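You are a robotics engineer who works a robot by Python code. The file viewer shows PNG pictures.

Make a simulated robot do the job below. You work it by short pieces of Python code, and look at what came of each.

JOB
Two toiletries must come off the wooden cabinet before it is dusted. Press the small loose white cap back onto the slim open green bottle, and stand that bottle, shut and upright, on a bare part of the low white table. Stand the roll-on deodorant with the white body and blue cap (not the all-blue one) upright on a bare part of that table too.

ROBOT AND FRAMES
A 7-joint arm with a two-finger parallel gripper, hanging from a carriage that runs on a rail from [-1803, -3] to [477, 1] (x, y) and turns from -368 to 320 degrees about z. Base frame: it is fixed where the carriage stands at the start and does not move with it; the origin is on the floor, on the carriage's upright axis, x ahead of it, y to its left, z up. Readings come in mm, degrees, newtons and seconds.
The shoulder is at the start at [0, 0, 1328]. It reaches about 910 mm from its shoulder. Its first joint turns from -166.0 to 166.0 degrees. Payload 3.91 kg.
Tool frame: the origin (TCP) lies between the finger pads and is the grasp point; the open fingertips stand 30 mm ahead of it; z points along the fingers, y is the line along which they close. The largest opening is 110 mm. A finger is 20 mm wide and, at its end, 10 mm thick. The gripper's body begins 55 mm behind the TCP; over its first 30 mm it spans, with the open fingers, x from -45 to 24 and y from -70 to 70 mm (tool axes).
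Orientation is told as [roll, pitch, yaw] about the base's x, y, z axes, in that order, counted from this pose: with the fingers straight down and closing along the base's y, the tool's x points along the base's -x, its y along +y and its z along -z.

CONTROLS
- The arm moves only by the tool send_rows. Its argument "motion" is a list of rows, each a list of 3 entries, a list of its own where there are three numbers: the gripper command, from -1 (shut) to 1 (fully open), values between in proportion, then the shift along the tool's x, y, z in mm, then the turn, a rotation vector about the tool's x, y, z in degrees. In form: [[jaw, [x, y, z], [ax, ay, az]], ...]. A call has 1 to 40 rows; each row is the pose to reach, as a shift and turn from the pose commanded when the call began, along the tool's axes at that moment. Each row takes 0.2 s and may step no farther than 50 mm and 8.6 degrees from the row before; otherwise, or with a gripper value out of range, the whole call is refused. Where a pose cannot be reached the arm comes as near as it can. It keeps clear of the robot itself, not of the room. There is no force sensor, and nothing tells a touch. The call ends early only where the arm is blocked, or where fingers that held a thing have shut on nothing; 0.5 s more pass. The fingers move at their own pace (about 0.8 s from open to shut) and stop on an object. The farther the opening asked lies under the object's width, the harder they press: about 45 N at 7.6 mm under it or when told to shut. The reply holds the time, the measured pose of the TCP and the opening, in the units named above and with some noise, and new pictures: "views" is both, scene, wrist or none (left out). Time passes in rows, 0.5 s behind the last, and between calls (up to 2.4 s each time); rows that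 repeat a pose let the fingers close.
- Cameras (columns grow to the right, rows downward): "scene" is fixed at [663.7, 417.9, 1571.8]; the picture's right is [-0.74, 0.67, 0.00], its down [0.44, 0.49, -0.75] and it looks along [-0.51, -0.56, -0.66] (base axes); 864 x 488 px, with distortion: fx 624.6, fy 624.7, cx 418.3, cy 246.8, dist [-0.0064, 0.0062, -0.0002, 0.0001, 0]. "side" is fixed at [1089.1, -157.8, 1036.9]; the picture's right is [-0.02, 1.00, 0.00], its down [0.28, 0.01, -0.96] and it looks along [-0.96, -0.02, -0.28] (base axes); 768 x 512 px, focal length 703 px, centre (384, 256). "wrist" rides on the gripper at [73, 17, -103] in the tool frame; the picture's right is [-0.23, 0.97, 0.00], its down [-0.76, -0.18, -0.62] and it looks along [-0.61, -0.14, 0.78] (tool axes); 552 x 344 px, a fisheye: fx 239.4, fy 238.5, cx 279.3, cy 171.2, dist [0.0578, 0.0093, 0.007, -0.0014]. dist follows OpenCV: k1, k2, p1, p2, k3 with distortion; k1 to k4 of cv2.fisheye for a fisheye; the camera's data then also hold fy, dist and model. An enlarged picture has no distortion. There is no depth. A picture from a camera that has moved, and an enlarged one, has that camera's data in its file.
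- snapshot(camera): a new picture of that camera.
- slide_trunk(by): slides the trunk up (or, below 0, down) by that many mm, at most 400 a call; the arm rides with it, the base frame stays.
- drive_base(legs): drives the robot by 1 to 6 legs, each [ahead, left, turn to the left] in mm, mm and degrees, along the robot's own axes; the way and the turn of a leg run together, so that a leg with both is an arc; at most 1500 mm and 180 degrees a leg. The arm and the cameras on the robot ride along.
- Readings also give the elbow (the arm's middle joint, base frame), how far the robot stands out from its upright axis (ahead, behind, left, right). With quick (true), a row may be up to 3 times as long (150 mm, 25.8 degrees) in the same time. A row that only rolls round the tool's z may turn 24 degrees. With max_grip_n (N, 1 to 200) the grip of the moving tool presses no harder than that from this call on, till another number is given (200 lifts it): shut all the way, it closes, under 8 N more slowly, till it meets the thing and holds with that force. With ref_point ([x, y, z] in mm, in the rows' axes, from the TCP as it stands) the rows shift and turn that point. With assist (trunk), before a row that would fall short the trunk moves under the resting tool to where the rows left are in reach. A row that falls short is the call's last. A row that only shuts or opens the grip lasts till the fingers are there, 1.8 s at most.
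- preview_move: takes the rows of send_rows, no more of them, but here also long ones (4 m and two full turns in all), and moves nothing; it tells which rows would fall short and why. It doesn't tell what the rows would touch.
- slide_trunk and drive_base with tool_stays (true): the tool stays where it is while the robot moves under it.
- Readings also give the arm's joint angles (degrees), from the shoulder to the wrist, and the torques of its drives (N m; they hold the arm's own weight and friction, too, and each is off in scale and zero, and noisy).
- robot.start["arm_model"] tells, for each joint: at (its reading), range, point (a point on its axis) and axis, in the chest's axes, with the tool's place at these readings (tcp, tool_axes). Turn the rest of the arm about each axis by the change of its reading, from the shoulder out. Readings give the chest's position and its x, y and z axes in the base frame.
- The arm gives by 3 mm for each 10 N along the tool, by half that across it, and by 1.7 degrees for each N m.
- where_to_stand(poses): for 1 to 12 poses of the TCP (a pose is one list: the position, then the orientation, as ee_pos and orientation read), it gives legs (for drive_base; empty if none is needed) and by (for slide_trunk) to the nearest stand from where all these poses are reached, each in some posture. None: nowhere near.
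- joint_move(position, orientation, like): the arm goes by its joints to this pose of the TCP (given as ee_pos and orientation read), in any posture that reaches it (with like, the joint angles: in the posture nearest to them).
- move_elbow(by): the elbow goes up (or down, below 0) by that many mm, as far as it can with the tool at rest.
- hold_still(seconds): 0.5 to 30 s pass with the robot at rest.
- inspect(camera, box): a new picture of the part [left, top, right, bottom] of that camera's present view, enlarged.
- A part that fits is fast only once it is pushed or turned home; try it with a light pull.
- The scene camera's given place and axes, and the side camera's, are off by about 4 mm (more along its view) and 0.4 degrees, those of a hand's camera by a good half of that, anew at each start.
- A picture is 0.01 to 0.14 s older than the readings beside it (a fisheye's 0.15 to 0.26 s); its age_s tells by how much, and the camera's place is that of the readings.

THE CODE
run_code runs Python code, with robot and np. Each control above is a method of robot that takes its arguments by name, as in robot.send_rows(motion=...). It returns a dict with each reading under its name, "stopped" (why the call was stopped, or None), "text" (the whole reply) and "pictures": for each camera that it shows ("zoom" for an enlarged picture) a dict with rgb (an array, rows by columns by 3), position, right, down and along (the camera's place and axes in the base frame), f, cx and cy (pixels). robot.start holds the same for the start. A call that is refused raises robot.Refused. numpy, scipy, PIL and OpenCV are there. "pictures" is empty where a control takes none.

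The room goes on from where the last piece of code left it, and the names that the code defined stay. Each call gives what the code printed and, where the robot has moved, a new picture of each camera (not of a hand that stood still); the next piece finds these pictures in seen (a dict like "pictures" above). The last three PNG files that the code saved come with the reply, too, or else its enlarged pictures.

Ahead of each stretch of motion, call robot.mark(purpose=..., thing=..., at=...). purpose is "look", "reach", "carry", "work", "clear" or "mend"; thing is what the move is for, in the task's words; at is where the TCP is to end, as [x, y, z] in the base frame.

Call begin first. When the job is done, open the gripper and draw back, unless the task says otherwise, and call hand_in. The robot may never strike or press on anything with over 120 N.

Request:
begin()

```text
The code runs in /workdir/runs/start0.
time_s: 0.0
ee_pos: [-273.1, -457.0, 940.1]
orientation: [0.0, 0.0, -0.1]
finger_gap: 110.1
joint angles: [114.9, 28.9, 8.5, 86.2, -4.5, -114.7, -124.2]
joint torques: [0.19, 17.29, -2.12, 7.5, 0.08, -0.14, -0.03]
elbow: [-90.4, -181.3, 1036.8]
trunk travel left (down, up): [-330.0, 250.0]
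robot x, y, heading: [1.5, -1.9, 0.1]
stands out: [291.0, 374.0, 96.0, 526.0]
chest position: [1.2, -0.4, 1329.0]
chest axes: [[1.0, 0.0, 0.0], [0.0, 1.0, 0.0], [0.0, 0.0, 1.0]]
at 0 s; pictures: scene, wrist, side
```

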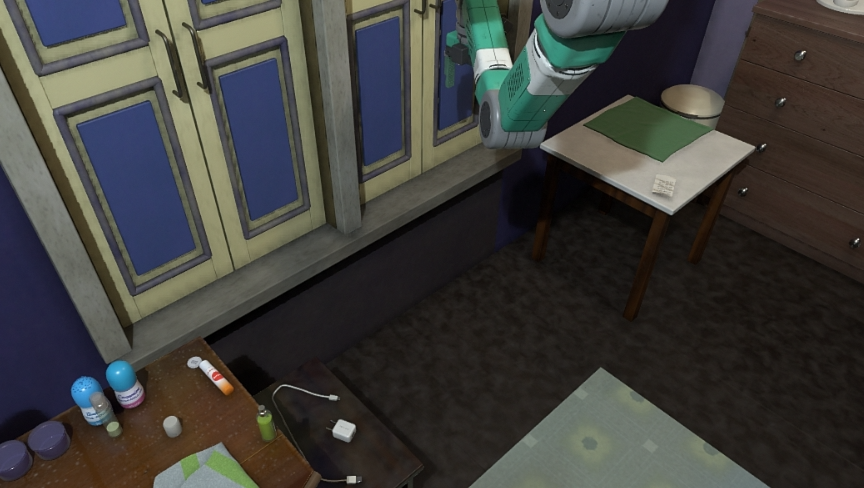

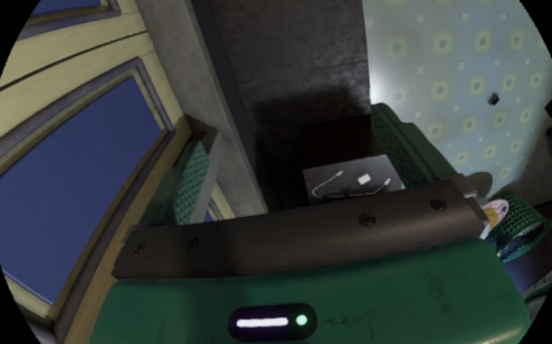

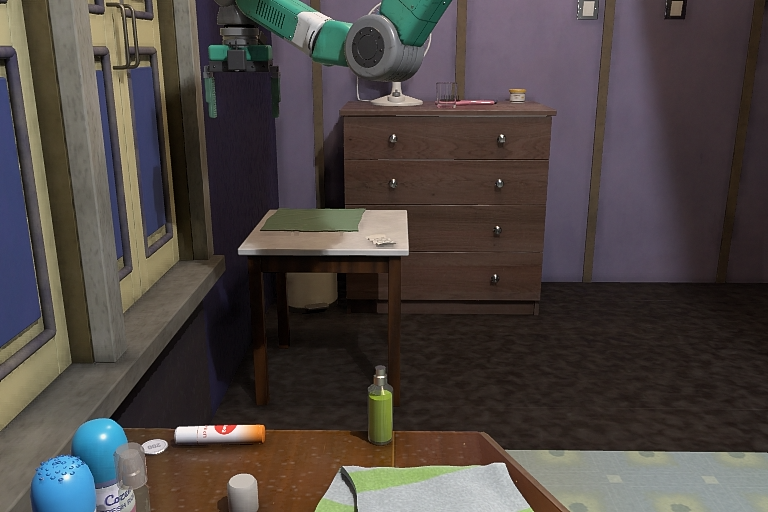

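```python
import json
from PIL import Image
print(robot.start.keys())
print(robot.start['arm_model'])
for k,v in robot.start['pictures'].items():
    print(k,{a:b for a,b in v.items() if a!='rgb'})
r=robot.inspect(camera='scene',box=[40,330,320,488])
print(r['text']); z=r['pictures']['zoom']; print({a:b for a,b in z.items() if a!='rgb'}, z['rgb'].shape)
r=robot.inspect(camera='side',box=[10,340,268,512])
r=robot.inspect(camera='side',box=[200,340,458,512])
```

```text
dict_keys(['stopped', 'text', 'time_s', 'ee_pos', 'orientation', 'finger_gap', 'joint angles', 'joint torques', 'elbow', 'trunk travel left (down, up)', 'robot x, y, heading', 'stands out', 'chest position', 'chest axes', 'pictures', 'arm_model'])
{'at': [114.92, 28.86, 8.48, 86.17, -4.49, -114.7, -124.25], 'range': [[-164.0, 164.0], [-66.0, 124.0], [-147.0, 147.0], [2.0, 147.0], [-164.0, 164.0], [-115.0, 115.0], [-172.0, 172.0]], 'point': [[0.0, 0.0, 102.8], [0.0, 0.0, 0.0], [-21.7, -46.7, -93.4], [-91.0, -182.8, -293.5], [-153.8, -280.2, -281.4], [-273.5, -456.0, -183.6], [-273.5, -456.0, -253.6]], 'axis': [[0.0, 0.0, -1.0], [-0.9069, 0.4214, 0.0], [-0.2034, -0.4378, -0.8758], [-0.8425, 0.5339, -0.0712], [-0.5112, -0.751, 0.4179], [-0.8267, 0.5627, -0.0001], [0.0, -0.0001, -1.0]], 'slides': [False, False, False, False, False, False, False], 'tcp': [-273.5, -456.1, -388.6], 'tool_axes': [[-1.0, -0.0001, 0.0], [-0.0001, 1.0, -0.0001], [0.0, -0.0001, -1.0]]}
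scene {'position': array([ 663.7,  417.9, 1571.8]), 'right': array([-0.7417,  0.6707,  0.    ]), 'down': array([ 0.4404,  0.4871, -0.7541]), 'along': array([-0.5058, -0.5594, -0.6567]), 'f': 624.6, 'cx': 418.3, 'cy': 246.8, 'fy': 624.7, 'dist': array([-0.0064,  0.0062, -0.0002,  0.0001,  0.    ]), 'model': 'radial', 'age_s': 0.08}
wrist {'position': array([-347. , -439.5, 1042.3]), 'right': array([ 0.2264,  0.9741, -0.    ]), 'down': array([ 0.7625, -0.1772,  0.6223]), 'along': array([ 0.6061, -0.1409, -0.7827]), 'f': 239.4, 'cx': 279.3, 'cy': 171.2, 'fy': 238.5, 'dist': array([ 0.0578,  0.0093,  0.007 , -0.0014]), 'model': 'fisheye', 'age_s': 0.231}
side {'position': array([1089.1, -157.8, 1036.9]), 'right': array([-0.0241,  0.9997,  0.    ]), 'down': array([ 0.2831,  0.0068, -0.9591]), 'along': array([-0.9588, -0.0231, -0.2832]), 'f': 702.8, 'cx': 384.0, 'cy': 256.0, 'age_s': 0.074}
3.07 times; it has an f, cx and cy of its own
{'position': array([ 663.7,  417.9, 1571.8]), 'right': array([-0.7417,  0.6707,  0.    ]), 'down': array([ 0.4404,  0.4871, -0.7541]), 'along': array([-0.5058, -0.5594, -0.6567]), 'f': 1916.6, 'cx': 1164.3, 'cy': -255.5, 'age_s': 0.08} (486, 864, 3)
at 0 s; pictures: 002_zoom.png, 003_zoom.png, 004_zoom.png
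```

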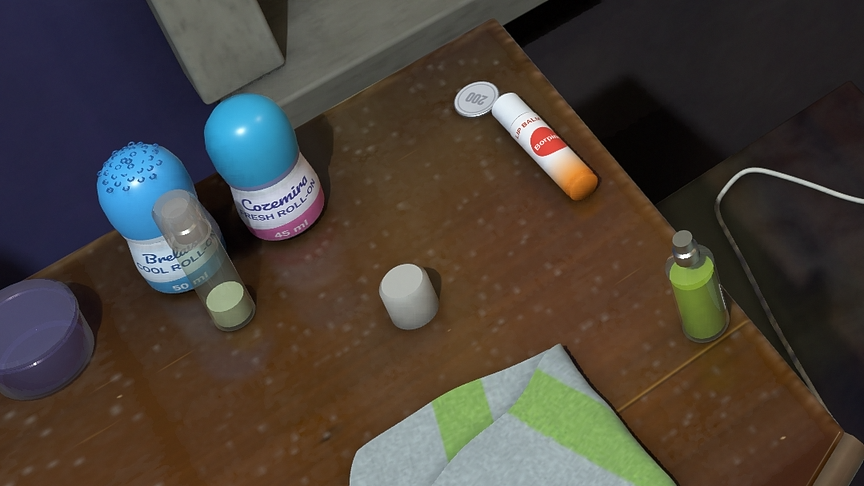

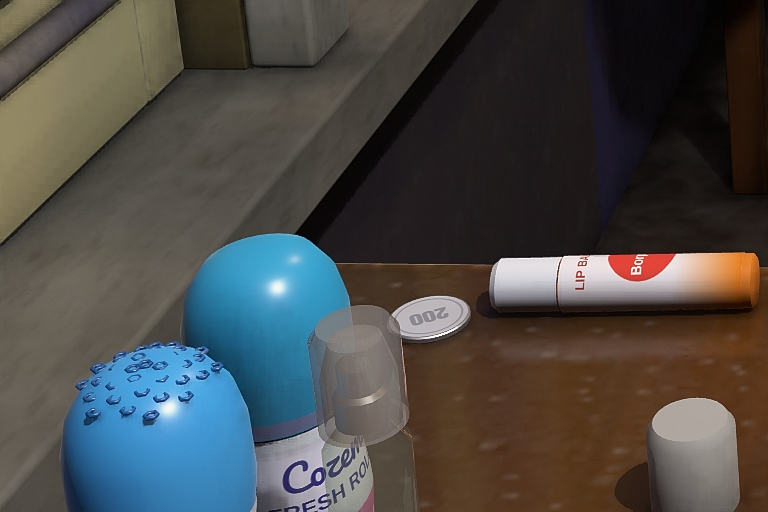

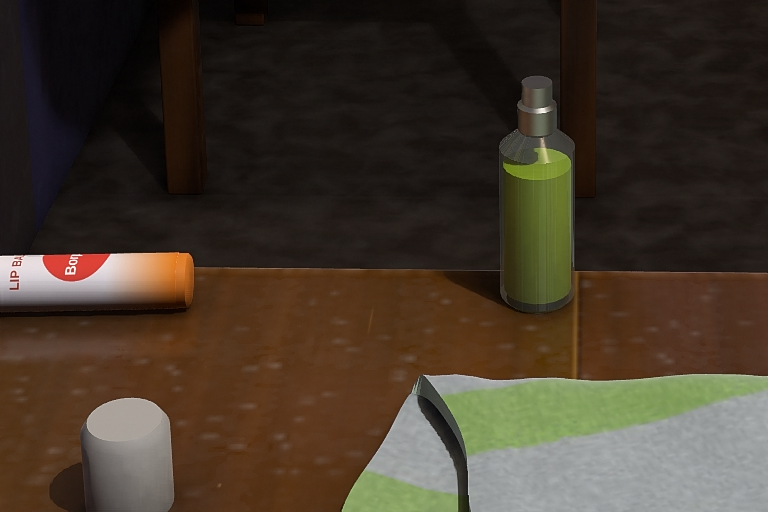

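```python
Z={}
def zoom(cam,box,name=None):
    r=robot.inspect(camera=cam,box=box); z=r['pictures']['zoom']
    if name: Z[name]=z
    return z
z=zoom('scene',[40,355,184,440],'s_roll')
z=zoom('scene',[145,385,289,466],'s_capbot')
z=zoom('side',[30,405,190,512],'d_roll')
```

```text
at 0 s; pictures: 005_zoom.png, 006_zoom.png, 007_zoom.png
```

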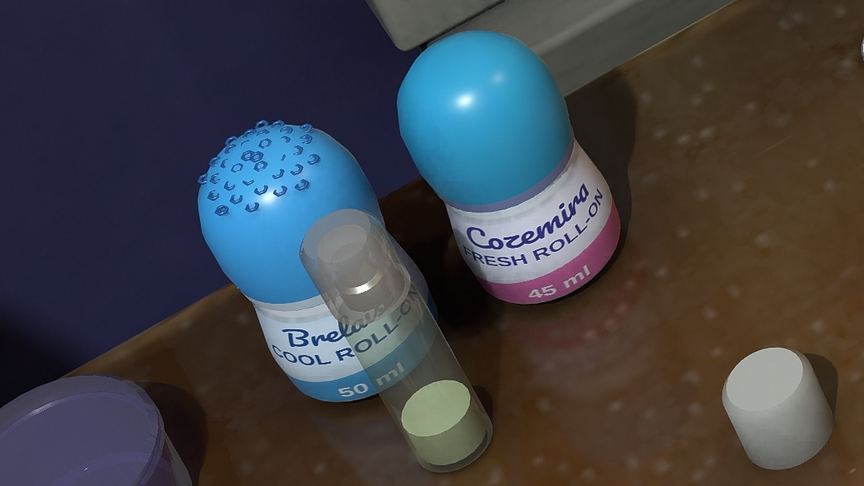

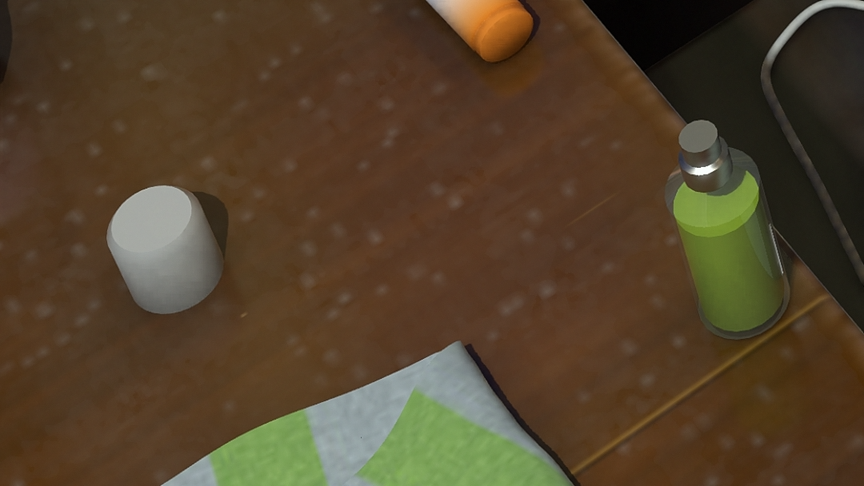

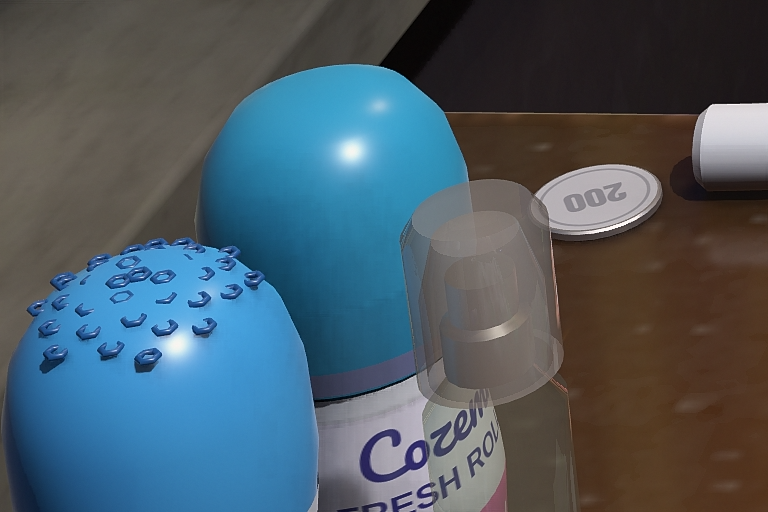

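```python
z=zoom('side',[316,360,444,445+1],'d_bot')
z=zoom('side',[180,427,308,512],'d_cap')
z=zoom('scene',[520,80,800,238],'s_table')
```

```text
at 0 s; pictures: 008_zoom.png, 009_zoom.png, 010_zoom.png
```

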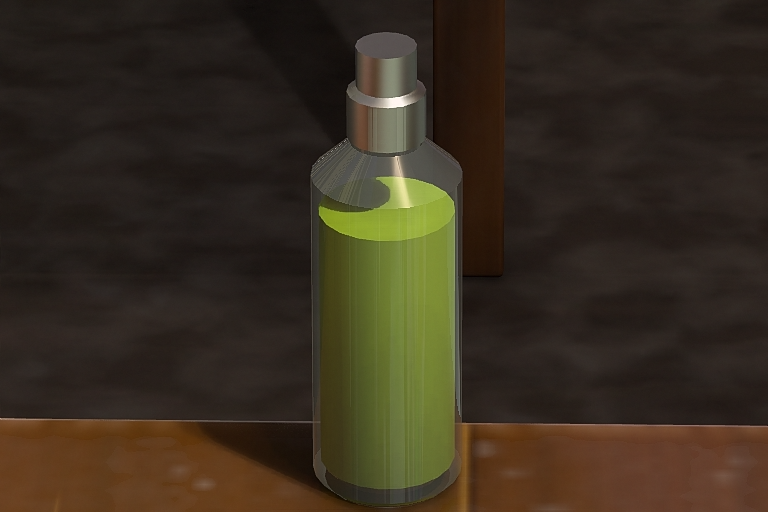

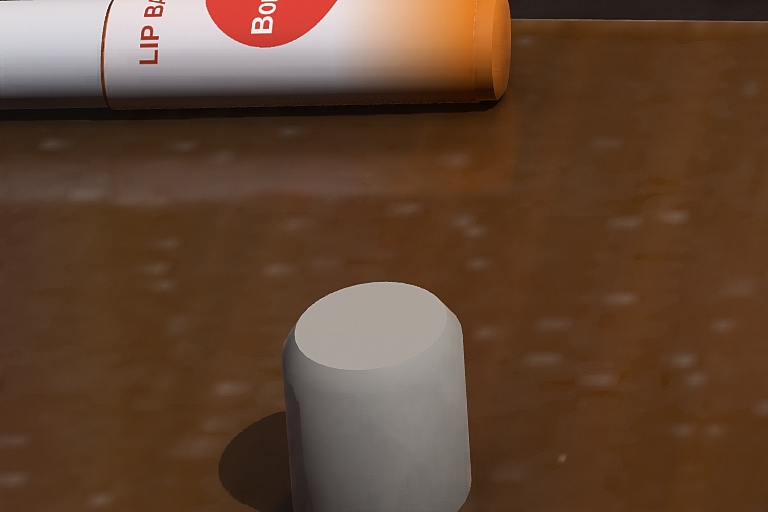

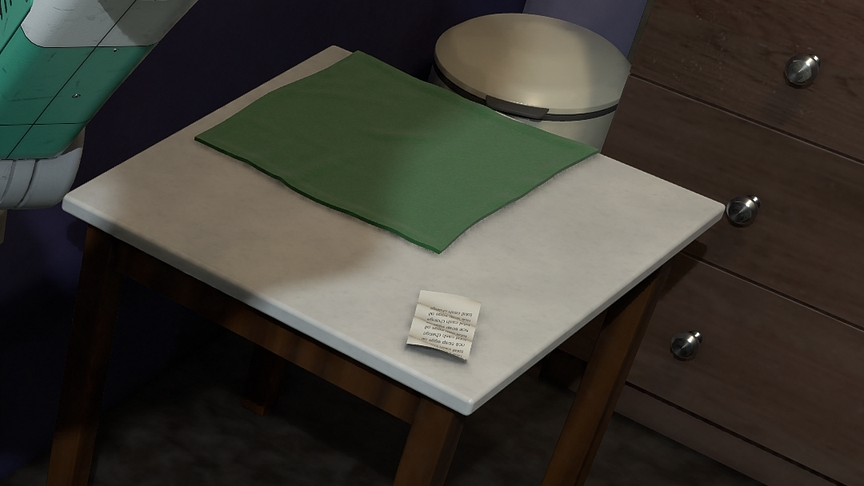

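```python
import cv2
np.set_printoptions(precision=2,suppress=True)
def ray(c,u,v):
    f=c['f']; fy=c.get('fy',f)
    K=np.array([[f,0,c['cx']],[0,fy,c['cy']],[0,0,1.]])
    p=np.array([[[u,v]]],float)
    if c.get('model')=='fisheye':
        x,y=cv2.fisheye.undistortPoints(p,K,np.array(c['dist'],float))[0,0]
    elif 'dist' in c:
        x,y=cv2.undistortPoints(p,K,np.array(c['dist'],float))[0,0]
    else:
        x,y=(u-c['cx'])/f,(v-c['cy'])/fy
    d=x*np.array(c['right'])+y*np.array(c['down'])+np.array(c['along'])
    return np.array(c['position'],float),d/np.linalg.norm(d)
def proj(c,P):
    P=np.atleast_2d(np.array(P,float))-c['position']
    Q=np.stack([P@c['right'],P@c['down'],P@c['along']],1)
    f=c['f']; fy=c.get('fy',f)
    K=np.array([[f,0,c['cx']],[0,fy,c['cy']],[0,0,1.]])
    if c.get('model')=='fisheye':
        return cv2.fisheye.projectPoints(Q[None],np.zeros(3),np.zeros(3),K,np.array(c['dist'],float))[0][0]
    d=np.array(c.get('dist',[0,0,0,0,0]),float)
    return cv2.projectPoints(Q,np.zeros(3),np.zeros(3),K,d)[0][:,0]
def tri(*rs):
    A=np.zeros((3,3));b=np.zeros(3)
    for o,d in rs:
        M=np.eye(3)-np.outer(d,d);A+=M;b+=M@o
    P=np.linalg.solve(A,b)
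    return P,[round(float(np.linalg.norm(np.cross(P-o,d))),2) for o,d in rs]
def onz(c,u,v,z):
    o,d=ray(c,u,v);return o+d*(z-o[2])/d[2]
S=robot.start['pictures']['scene'];D=robot.start['pictures']['side']
print('cap top',tri(ray(Z['s_capbot'],151.5,218),ray(Z['d_cap'],371,325.5)))
print('bot top',tri(ray(Z['s_capbot'],698.5,136),ray(Z['d_bot'],386,45)))
print('liquid top',tri(ray(Z['s_capbot'],716,201),ray(Z['d_bot'],386.5,208)))
print('coin',tri(ray(S,195,362.3),ray(Z['d_roll'],597,199)))
print('clear cap top',tri(ray(Z['s_roll'],341,241),ray(Z['d_roll'],474,217)))
z=zoom('side',[225,185,425,318],'d_table')
print('table corners')
for s,d in [((64,203),(238.5,251)),((470,405),(409,251)),((724,206),(407,210)),((334,46),(270,209))]:
    print(tri(ray(Z['s_table'],*s),ray(D,*d)))
```

```text
cap top (array([ 573.64, -290.12,  683.52]), [1.33, 1.33])
bot top (array([ 461.02, -175.32,  736.43]), [1.6, 1.6])
liquid top (array([ 461.22, -175.28,  706.87]), [1.59, 1.59])
coin (array([ 480.92, -398.57,  657.65]), [1.67, 1.67])
clear cap top (array([ 647.53, -350.92,  757.44]), [2.21, 2.21])
table corners
(array([-801.05, -611.3 ,  488.73]), [2.26, 2.26])
(array([-797.8 , -133.05,  494.25]), [0.52, 0.52])
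(array([-1291.15,  -134.52,   499.59]), [1.3, 1.3])
(array([-1295.1 ,  -610.83,   498.84]), [2.4, 2.4])
at 0 s; pictures: 011_zoom.png
```

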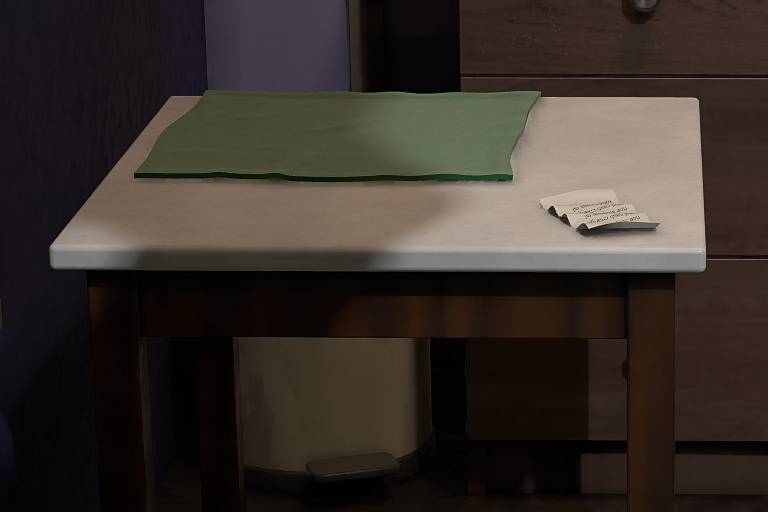

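```python
zc=655.5
print('cabinet corner',tri(ray(S,202,337),ray(D,122,428)))
for n,p in dict(corner=(202,336.5),back=(0,447),edge=(313,470)).items(): print(n,onz(S,*p,zc))
# roll-on cap sphere centres
print('coz dome',tri(ray(Z['s_roll'],479,112),ray(Z['d_roll'],333,200)))
print('bre dome',tri(ray(Z['s_roll'],285,208),ray(Z['d_roll'],155,400)))
print('cap bottom centre',onz(Z['s_capbot'],177,272,zc))
print('bot bottom centre',onz(Z['s_capbot'],743,297,zc),onz(Z['d_bot'],387,468,zc))
print('coz bottom centre',onz(Z['s_roll'],545,238,zc))
print('bre bottom centre',onz(Z['s_roll'],360,335,zc))
print('clear bottom centre',onz(Z['s_roll'],449,433,zc))
for n,s,d in [('cloth FL',(195,139),(135,174)),('cloth FR',(440,251),(512,176)),('cloth BR',(598,152),(541,92)),('cloth BL',(358,51),(207,90)),('rec1',(467,360),(659,224)),('rec2',(406,345),(585,228)),('rec3',(420,290),(540,199)),('tabFL',(64,201),(50,247)),('tabFR',(470,403),(705,251)),('tabBR',(724,205),(698,98))]:
    print(n,tri(ray(Z['s_table'],*s),ray(Z['d_table'],*d)))
z=zoom('scene',[100,0,560,260],'s_ward')
z=zoom('side',[0,0,384,256],'d_ward')
z=zoom('side',[180,30,308,130],'d_grip0')
```

```text
cabinet corner (array([ 442.02, -446.76,  655.56]), [0.98, 0.98])
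corner [ 441.66 -446.62  655.5 ]
back [ 799.65 -451.61  655.5 ]
edge [443.05 -75.02 655.5 ]
coz dome (array([ 600.01, -395.06,  730.17]), [2.55, 2.55])
bre dome (array([ 654.57, -399.66,  729.41]), [2.52, 2.52])
cap bottom centre [ 573.7 -289.6  655.5]
bot bottom centre [ 460.77 -176.82  655.5 ] [ 455.04 -176.64  655.5 ]
coz bottom centre [ 598.94 -402.85  655.5 ]
bre bottom centre [ 654.42 -406.24  655.5 ]
clear bottom centre [ 647.95 -355.36  655.5 ]
cloth FL (array([-992.89, -587.11,  500.78]), [1.71, 1.71])
cloth FR (array([-993.48, -285.75,  501.26]), [1.16, 1.16])
cloth BR (array([-1291.9 ,  -276.54,   502.41]), [2.05, 2.05])
cloth BL (array([-1299.41,  -581.05,   501.38]), [1.4, 1.4])
rec1 (array([-845.71, -167.63,  503.13]), [1.08, 1.08])
rec2 (array([-825.16, -220.57,  504.02]), [3.01, 3.01])
rec3 (array([-913.6 , -259.58,  503.79]), [1.0, 1.0])
tabFL (array([-798.49, -610.8 ,  493.89]), [3.61, 3.61])
tabFR (array([-798.11, -133.98,  496.27]), [0.86, 0.86])
tabBR (array([-1295.57,  -135.74,   497.76]), [0.71, 0.71])
at 0 s; pictures: 012_zoom.png, 013_zoom.png, 014_zoom.png
```

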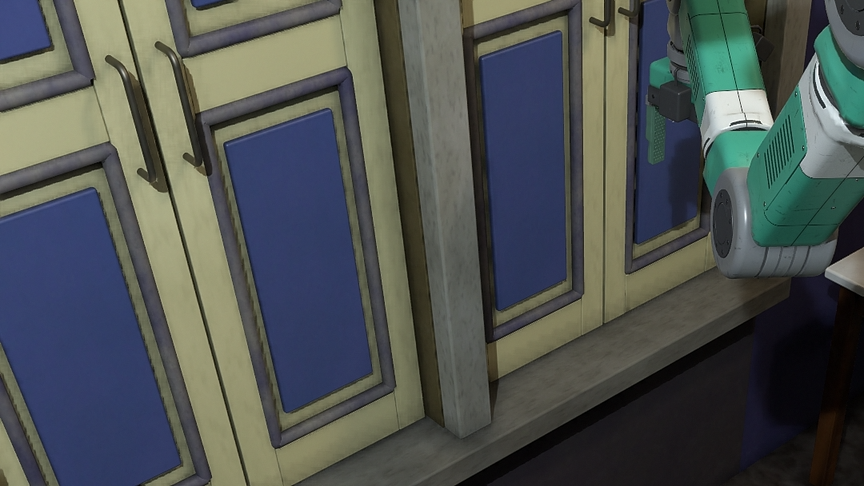

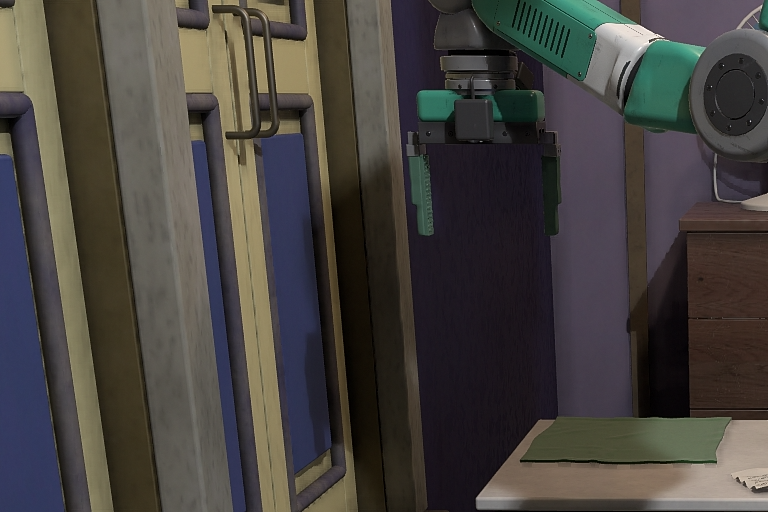

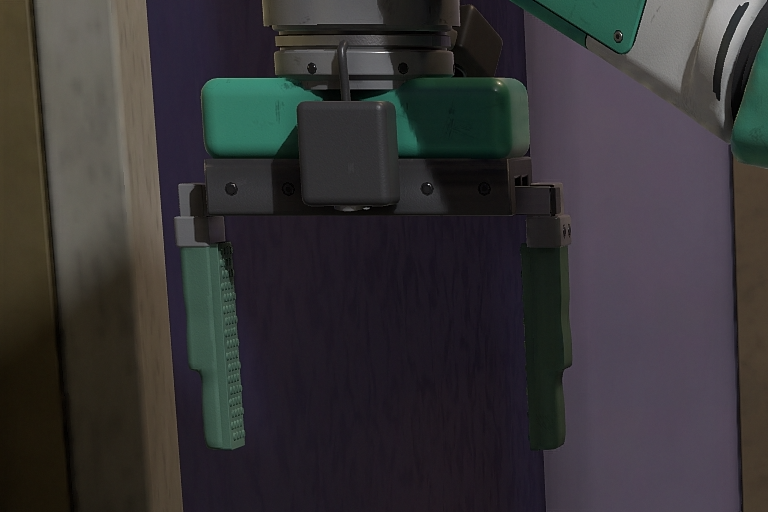

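```python
from scipy.spatial.transform import Rotation as Rot
R0=np.diag([-1.,1,-1])
def Rof(o): return Rot.from_euler('xyz',o,degrees=True).as_matrix()@R0
print('pillar',tri(ray(S,346,234),ray(D,116,362)),tri(ray(S,361,225),ray(D,127,348)))
print('ledge end',tri(ray(S,521,149),ray(D,225,256)))
print('right handle', tri(ray(Z['s_ward'],592,22),ray(Z['d_ward'],228,135)))
p=np.array(robot.start['ee_pos']);R=Rof(robot.start['orientation'])
def draw(c,pts,name,col=(255,0,0)):
    im=np.ascontiguousarray(c['rgb']).copy()
    for u,v in proj(c,pts):
        cv2.drawMarker(im,(int(round(u)),int(round(v))),col,cv2.MARKER_CROSS,7,1)
    Image.fromarray(im).save(name)
def tips(p,R,gap):
    return [p+R@np.array([x,s*(gap/2+t),30]) for x in(-10,10) for s in(-1,1) for t in (0,10)]
print(proj(Z['d_grip0'],tips(p,R,110)))
draw(Z['d_grip0'],tips(p,R,110),'a.png')
z=zoom('scene',[400,25,544,106],'s_grip0')
draw(z,tips(p,R,110),'b.png')
print(proj(z,tips(p,R,110)))
W=robot.start['pictures']['wrist']
draw(W,tips(p,R,110)+[p,p+R@[0,0,30],p+R@[0,0,60],p+R@[0,0,130]],'c.png')
```

```text
pillar (array([ -55.33, -666.68,  496.96]), [0.04, 0.04]) (array([-105.44, -665.07,  501.92]), [0.19, 0.19])
ledge end (array([-728.33, -632.37,  496.35]), [0.92, 0.92])
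right handle (array([-369.29, -737.47,  997.68]), [2.96, 2.96])
[[237.85 449.53]
 [211.19 449.47]
 [531.83 450.25]
 [558.62 450.31]
 [251.39 444.53]
 [225.1  444.46]
 [541.24 445.22]
 [567.65 445.29]]
[[277.51 377.69]
 [259.32 368.64]
 [487.48 482.08]
 [507.51 492.05]
 [315.12 361.44]
 [296.91 352.52]
 [525.23 464.34]
 [545.27 474.16]]
at 0 s; pictures: a.png, b.png, c.png
```

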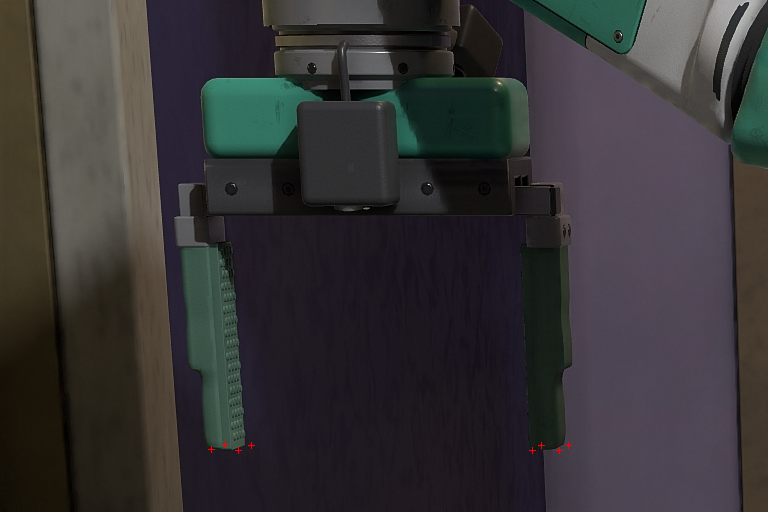

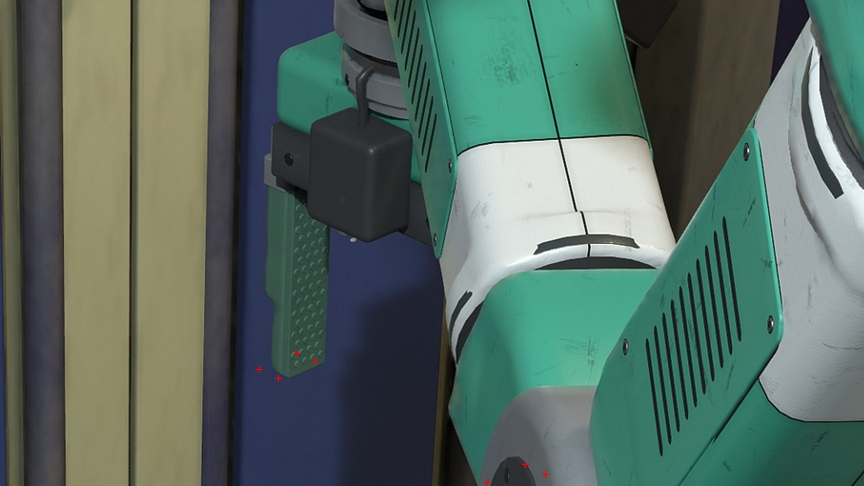

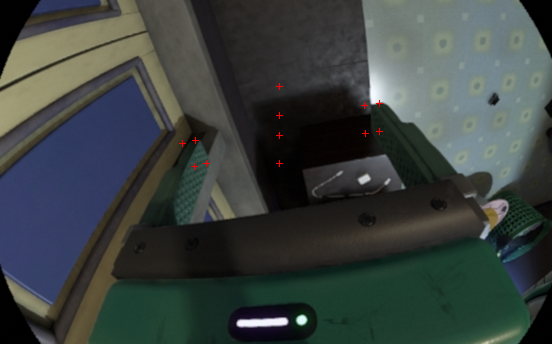

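```python
r=robot.where_to_stand(poses=[[574,-290,693,0,0,15],[461,-176,750,0,0,15],[461,-176,800,0,0,15],[599,-399,712,0,0,0],[599,-399,830,0,0,0]])
print(r['text'])
r=robot.where_to_stand(poses=[[-890,-420,590,0,0,15],[-890,-420,700,0,0,15]]);print(r['text'])
r=robot.where_to_stand(poses=[[-890,-325,550,0,0,0],[-890,-325,700,0,0,0]]);print(r['text'])
r=robot.snapshot(camera='wrist');print(r.keys(),r['text'])
for i in range(5):
    r=robot.snapshot(camera='wrist');print(r['pictures']['wrist']['position'],r['pictures']['wrist']['along'])
# overlay model profiles
def rings(c,cen,prof,col=(255,0,0),im=None):
    if im is None: im=np.ascontiguousarray(c['rgb']).copy()
    a=np.linspace(0,2*np.pi,49)
    for z,r_ in prof:
        P=np.stack([cen[0]+r_*np.cos(a),cen[1]+r_*np.sin(a),np.full_like(a,z)],1)
        q=proj(c,P)
        cv2.polylines(im,[np.round(q*16).astype(np.int32)],True,col,1,cv2.LINE_AA,4)
    return im
pb=onz(Z['d_bot'],386,45,736.4);pc=onz(Z['d_cap'],371,325.5,683.5)
print(pb,pc)
Image.fromarray(rings(Z['d_bot'],pb,[(736.4,4.9),(728.5,4.9),(727.5,6.4),(719,6.4),(713,12.3),(658,12.3),(656,11)])).save('a.png')
Image.fromarray(rings(Z['d_cap'],pc,[(683.5,10.4),(680.5,12.4),(656,12.4)])).save('b.png')
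pr=onz(Z['s_roll'],479,112,730)
print(pr)
Image.fromarray(rings(Z['s_roll'],pr,[(750,10),(730,23),(705,20),(690,20),(665,22.5),(656,21)])).save('c.png')
```

```text
legs: [[223.4, 0.4, 0.0]]
by: -300.0
legs: [[-601.6, -1.0, 0.0]]
by: -300.0
legs: [[-526.6, -0.9, 0.0]]
by: -300.0
dict_keys(['stopped', 'text', 'taken', 'pictures']) taken
[-347.  -439.5 1042.3] [ 0.61 -0.14 -0.78]
[-347.  -439.5 1042.3] [ 0.61 -0.14 -0.78]
[-347.  -439.5 1042.3] [ 0.61 -0.14 -0.78]
[-347.  -439.5 1042.3] [ 0.61 -0.14 -0.78]
[-347.  -439.5 1042.3] [ 0.61 -0.14 -0.78]
[ 458.54 -176.59  736.4 ] [ 572.11 -291.43  683.5 ]
[ 600.34 -391.7   730.  ]
at 0 s; pictures: scene, wrist, side, a.png, b.png, c.png
```

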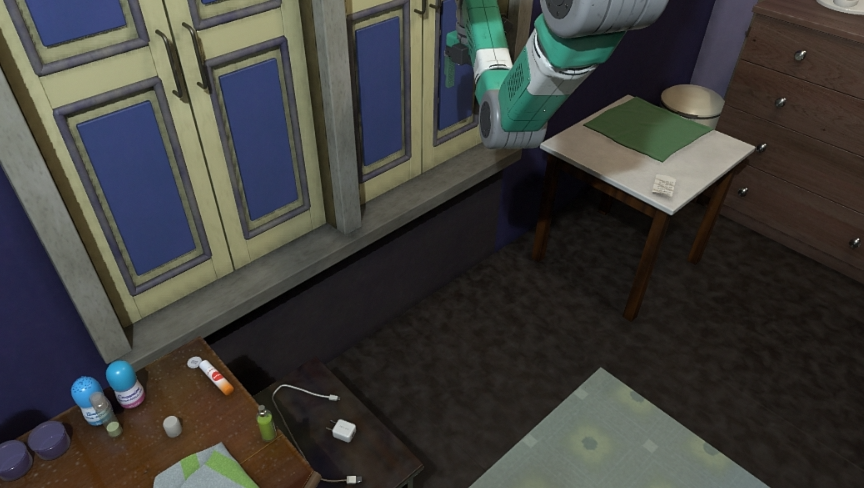

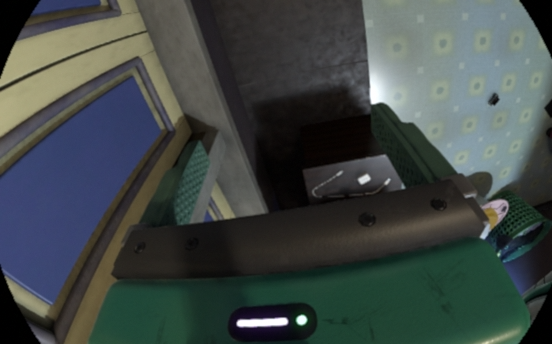

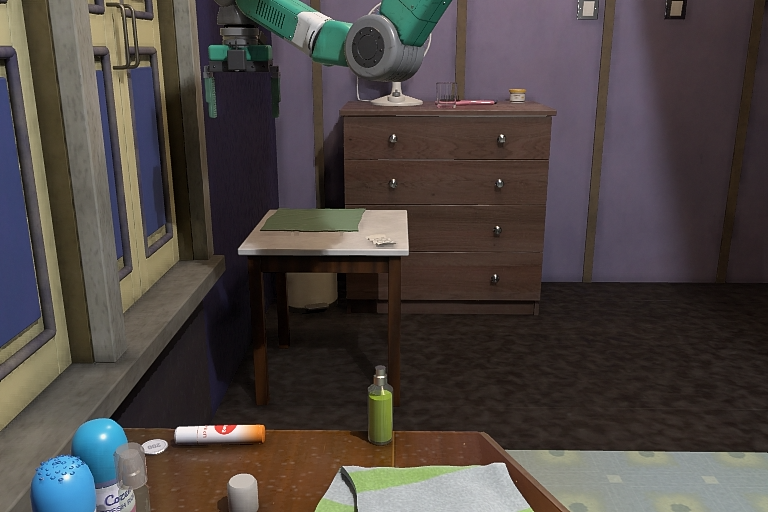

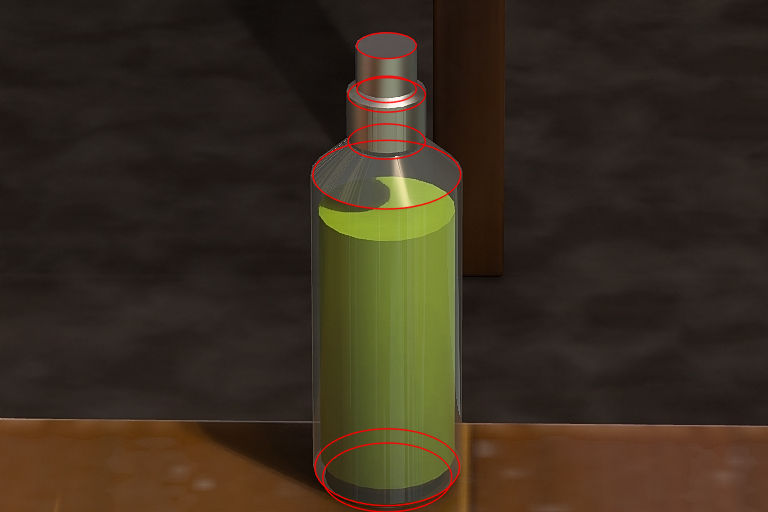

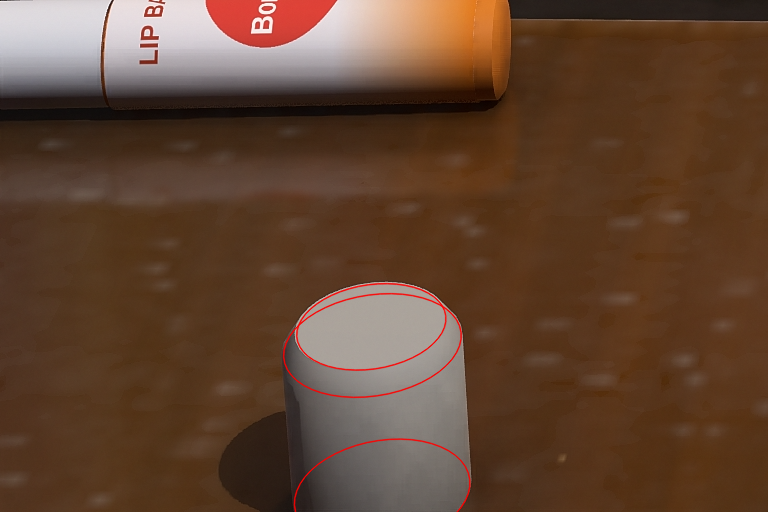

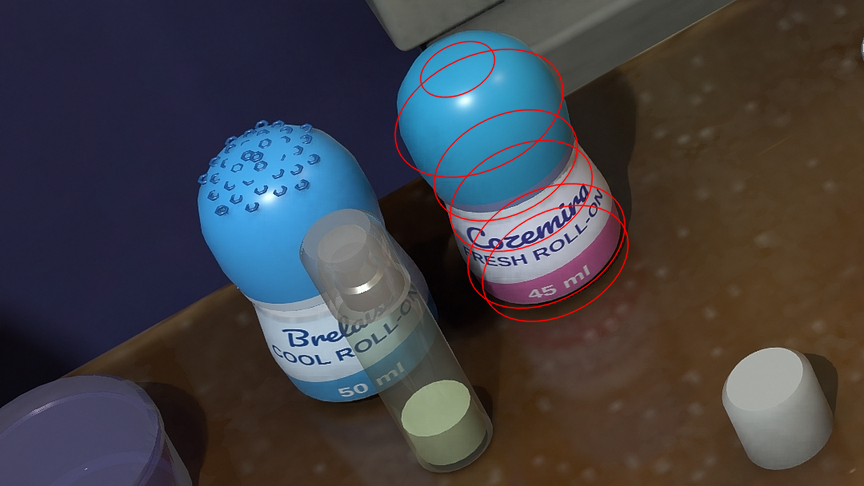

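```python
from scipy.optimize import least_squares
AM=robot.start['arm_model']
def fk(q):
    Rm=np.eye(3);t=np.zeros(3);pts=[]
    for i in range(7):
        a=np.array(AM['axis'][i]);a/=np.linalg.norm(a);c=np.array(AM['point'][i])
        pts.append(Rm@c+t)
        Ri=Rot.from_rotvec(a*np.radians(q[i]-AM['at'][i])).as_matrix()
        t=t+Rm@(c-Ri@c);Rm=Rm@Ri
    return Rm@np.array(AM['tcp'])+t,Rm@np.array(AM['tool_axes']).T,pts
def ik(p,yaw,chest,q0):
    Rt=Rof([0,0,yaw]);lo,hi=np.array(AM['range']).T
    def f(q):
        P,R,_=fk(q)
        return np.r_[P+chest-p,300*Rot.from_matrix(R@Rt.T).as_rotvec(),0.02*q[2]]
    s=least_squares(f,np.clip(q0,lo+.1,hi-.1),bounds=(lo,hi))
    return s.x,np.linalg.norm(s.fun[:6]),fk(s.x)[2][3]+chest
for cx in (280,330,380):
    print(cx)
    for p,y in [([574,-290,693],15),([461,-176,750],15),([461,-176,810],15),([599,-399,712],0),([599,-399,830],0)]:
        print(p,*ik(np.array(p),y,np.array([cx,0,1329]),[50,20,0,70,0,-90,-60]))
for p,y,cx in [([-890,-400,590],15,-950),([-890,-325,550],0,-950),([-890,-325,590],15,-1020)]:
    print(p,*ik(np.array(p),y,np.array([cx,0,1329]),[80,20,0,50,0,-70,-90]))
```

```text
280
[574, -290, 693] [ 44.59   6.28  -0.    76.3    0.   -82.59 -59.6 ] 2.2290107488847504e-13 [334.29 -53.49 979.67]
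[461, -176, 750] [ 44.17 -21.08   0.   112.54   0.   -91.47 -59.18] 1.3060024123358125e-13 [213.42  64.73 983.72]
[461, -176, 810] [  44.17  -21.04   -0.    122.45    0.   -101.42  -59.18] 3.259313756463186e-13 [213.59  64.57 983.66]
[599, -399, 712] [ 51.34  24.21   0.    54.7    0.   -78.92 -51.35] 1.9817293098649153e-13 [ 392.47 -140.57 1020.09]
[599, -399, 830] [  51.34   21.48    0.     78.57    0.   -100.06  -51.35] 5.477220512785104e-13 [ 383.16 -128.92 1011.86]
330
[574, -290, 693] [ 49.91   0.54  -0.    83.04   0.   -83.59 -64.91] 2.2240017774757874e-13 [356.34 -31.25 973.8 ]
[461, -176, 750] [ 53.32 -26.47   0.   116.23   0.   -89.77 -68.32] 2.7484425312001975e-13 [255.4  100.2  993.98]
[461, -176, 810] [ 53.32 -26.75   0.   126.34   0.   -99.61 -68.32] 3.4675702813889575e-13 [254.45 101.48 994.59]
[599, -399, 712] [ 56.    17.97   0.    63.99   0.   -81.97 -56.01] 2.108113132057181e-13 [ 411.32 -120.51 1002.34]
[599, -399, 830] [  56.     16.44    0.     85.81    0.   -102.26  -56.  ] 1.644553621243162e-13 [ 406.42 -113.25  998.58]
380
[574, -290, 693] [ 56.2   -4.37   0.    88.33   0.   -83.96 -71.21] 4.877723885925805e-13 [385.75  -8.54 971.6 ]
[461, -176, 750] [ 65.27 -30.7    0.   118.77   0.   -88.08 -80.27] 4.2962077599319646e-13 [ 317.57  135.6  1004.11]
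[461, -176, 810] [ 65.27 -31.3    0.   129.06   0.   -97.77 -80.27] 2.7946451944358437e-13 [ 316.16  138.66 1005.68]
[599, -399, 712] [ 61.23  13.02   0.    70.87   0.   -83.89 -61.23] 2.4388932475142834e-13 [ 436.17 -102.22  991.01]
[599, -399, 830] [  61.22   12.18    0.     91.62    0.   -103.8   -61.23] 2.9671316124404293e-13 [433.77 -97.86 989.34]
[-890, -400, 590] [ 81.46  13.49  -0.    48.08   0.   -61.58 -96.47] 5.186713018910533e-13 [-932.25 -118.07  991.98]
[-890, -325, 550] [ 79.53   4.41   0.    51.88   0.   -56.3  -79.53] 2.7254653716251854e-13 [-938.2   -63.67  977.37]
[-890, -325, 590] [ 68.19   2.71  -0.    62.09   0.   -64.81 -83.19] 3.372940789864411e-13 [-999.79  -50.41  975.6 ]
at 0 s; pictures: none, as the robot has not moved
```

```python
CMD={}
LOG=[]
def jaw(mm): return float(np.clip(mm/55.-1,-1,1))
def show(r):
    LOG.append(r)
    print({k:r.get(k) for k in ['stopped','time_s','ee_pos','orientation','finger_gap','joint angles','joint torques','robot x, y, heading','chest position']})
def bez(ctrl,n=400):
    t=np.linspace(0,1,n)[:,None];P=[np.array(c,float)[None]*np.ones((n,1)) for c in ctrl]
    while len(P)>1: P=[(1-t)*a+t*b for a,b in zip(P[:-1],P[1:])]
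    return P[0]
def plan(ctrl,ori=None,gap=None,step=35,n=None,turn_end=1.0):
    p0,Rc,g0=CMD['p'],CMD['R'],CMD['g']
    C=bez([p0]+list(ctrl));s=np.r_[0,np.cumsum(np.linalg.norm(np.diff(C,axis=0),axis=1))]
    R1=Rc if ori is None else Rof(ori);g1=g0 if gap is None else gap
    rv=Rot.from_matrix(Rc.T@R1).as_rotvec(degrees=True)
    if n is None: n=int(max(2,np.ceil(s[-1]*1.57/step),np.ceil(np.linalg.norm(rv)*1.57/7/turn_end)))
    rows=[]
    for i in range(1,n+1):
        u=0.5-0.5*np.cos(np.pi*i/n)
        P=np.array([np.interp(u*s[-1],s,C[:,k]) for k in range(3)]) if s[-1]>1e-9 else p0
        w=min(1,u/turn_end)
        rows.append([jaw(g0+(g1-g0)*w),[float(x) for x in Rc.T@(P-p0)],[float(x) for x in rv*w]])
    return rows,dict(p=np.array(ctrl[-1],float),R=R1,g=g1)
def run(rows,end,**kw):
    r=robot.send_rows(motion=rows,**kw);show(r)
    if r['stopped'] is None: CMD.update(end)
    else: print(r['text'])
    print('cmd',end['p'],'meas-cmd',np.array(r['ee_pos'])-end['p'])
    return r
robot.mark(purpose='reach',thing='small loose white cap',at=[574,-290,693])
r=robot.drive_base(legs=[[300,0,0]]);show(r)
CMD.update(p=np.array(r['ee_pos']),R=Rof([0,0,r['orientation'][2]]),g=110)
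rows,end=plan([[500,-310,870],[574,-290,740]],ori=[0,0,15],gap=50,step=48,turn_end=0.85)
print(len(rows));pv=robot.preview_move(motion=rows);print(pv['text'])
```

```text
{'stopped': None, 'time_s': 2.2, 'ee_pos': [24.9, -453.3, 939.6], 'orientation': [0.1, 0.0, -0.4], 'finger_gap': 110.1, 'joint angles': [114.9, 28.9, 8.5, 86.2, -4.5, -114.7, -124.2], 'joint torques': [-0.45, 17.14, -2.1, 7.57, 0.08, -0.17, -0.1], 'robot x, y, heading': [299.1, -3.7, -0.4], 'chest position': [302.5, 0.6, 1327.8]}
21
every row is in reach
at 2 s; pictures: scene, wrist, side
```

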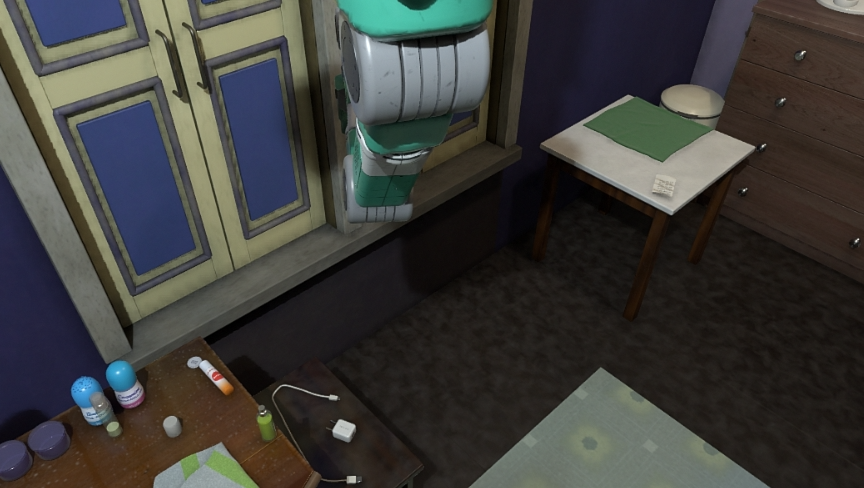

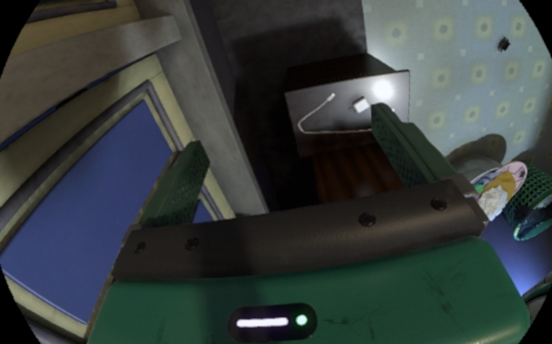

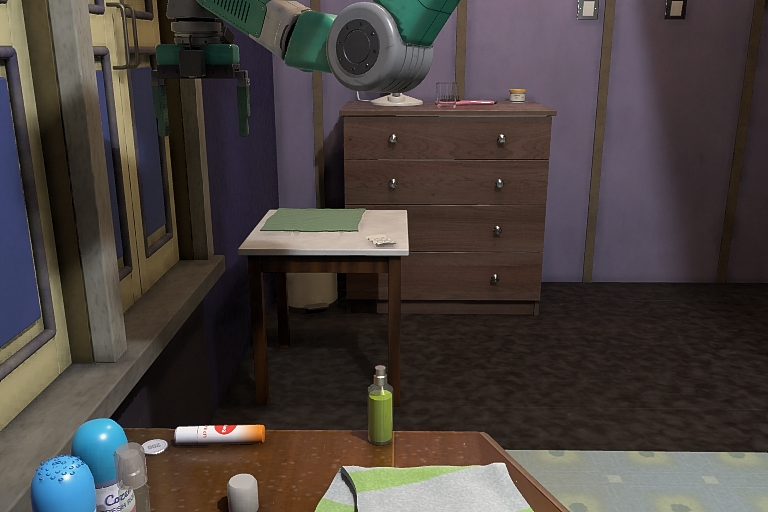

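```python
P1=dict(p=np.array(r['ee_pos']),o=r['orientation'])
z=zoom('side',[140,65,268,150],'d_grip1')
r=run(rows,end)
P2=dict(p=np.array(r['ee_pos']),o=r['orientation'],g=r['finger_gap'])
def zat(cam,P,w,name=None):
    c={'scene':S,'side':D}[cam] if cam!='wrist' else robot.snapshot(camera='wrist')['pictures']['wrist']
    H,Wd=c['rgb'].shape[:2];h=w*H/Wd
    u,v=proj(c,P)[0]
    l=int(np.clip(u-w/2,0,Wd-w));t=int(np.clip(v-h/2,0,H-np.ceil(h)))
    return zoom(cam,[l,t,l+w,t+int(round(h))],name)
T=tips(P2['p'],Rof(P2['o']),P2['g'])
draw(zat('side',[574,-290,700],160,'d2'),T,'a.png')
draw(zat('scene',[574,-290,695],144,'s2'),T,'b.png')
draw(zat('wrist',[574,-290,700],200,'w2'),T+[[573.64,-290.12,683.52]],'c.png')
for k in('d2','s2','w2'): print(k,proj(Z[k],T).round(1).tolist())
```

```text
{'stopped': None, 'time_s': 6.9, 'ee_pos': [574.8, -289.0, 738.6], 'orientation': [-0.1, -0.2, 15.1], 'finger_gap': 50.0, 'joint angles': [-23.8, 29.4, 100.8, 88.8, -28.9, -83.6, -90.6], 'joint torques': [0.4, 8.04, -5.65, 6.3, 0.14, -0.1, -0.01], 'robot x, y, heading': [298.9, 1.7, -0.6], 'chest position': [302.2, 0.1, 1327.6]}
cmd [ 574. -290.  740.] meas-cmd [ 0.8  1.  -1.4]
d2 [[243.9, 299.2], [183.5, 307.1], [539.0, 260.7], [596.7, 253.2], [242.9, 236.5], [184.4, 243.9], [528.9, 200.4], [584.9, 193.3]]
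s2 [[331.1, 208.2], [306.6, 191.2], [456.6, 295.5], [482.3, 313.4], [390.5, 156.0], [366.1, 139.4], [515.6, 241.1], [541.3, 258.6]]
w2 [[200.1, 359.5], [165.4, 366.3], [382.7, 323.8], [421.2, 316.3], [176.1, 295.8], [138.9, 303.7], [372.9, 254.0], [414.6, 245.1]]
at 7 s; pictures: scene, wrist, side, a.png, b.png, c.png
```

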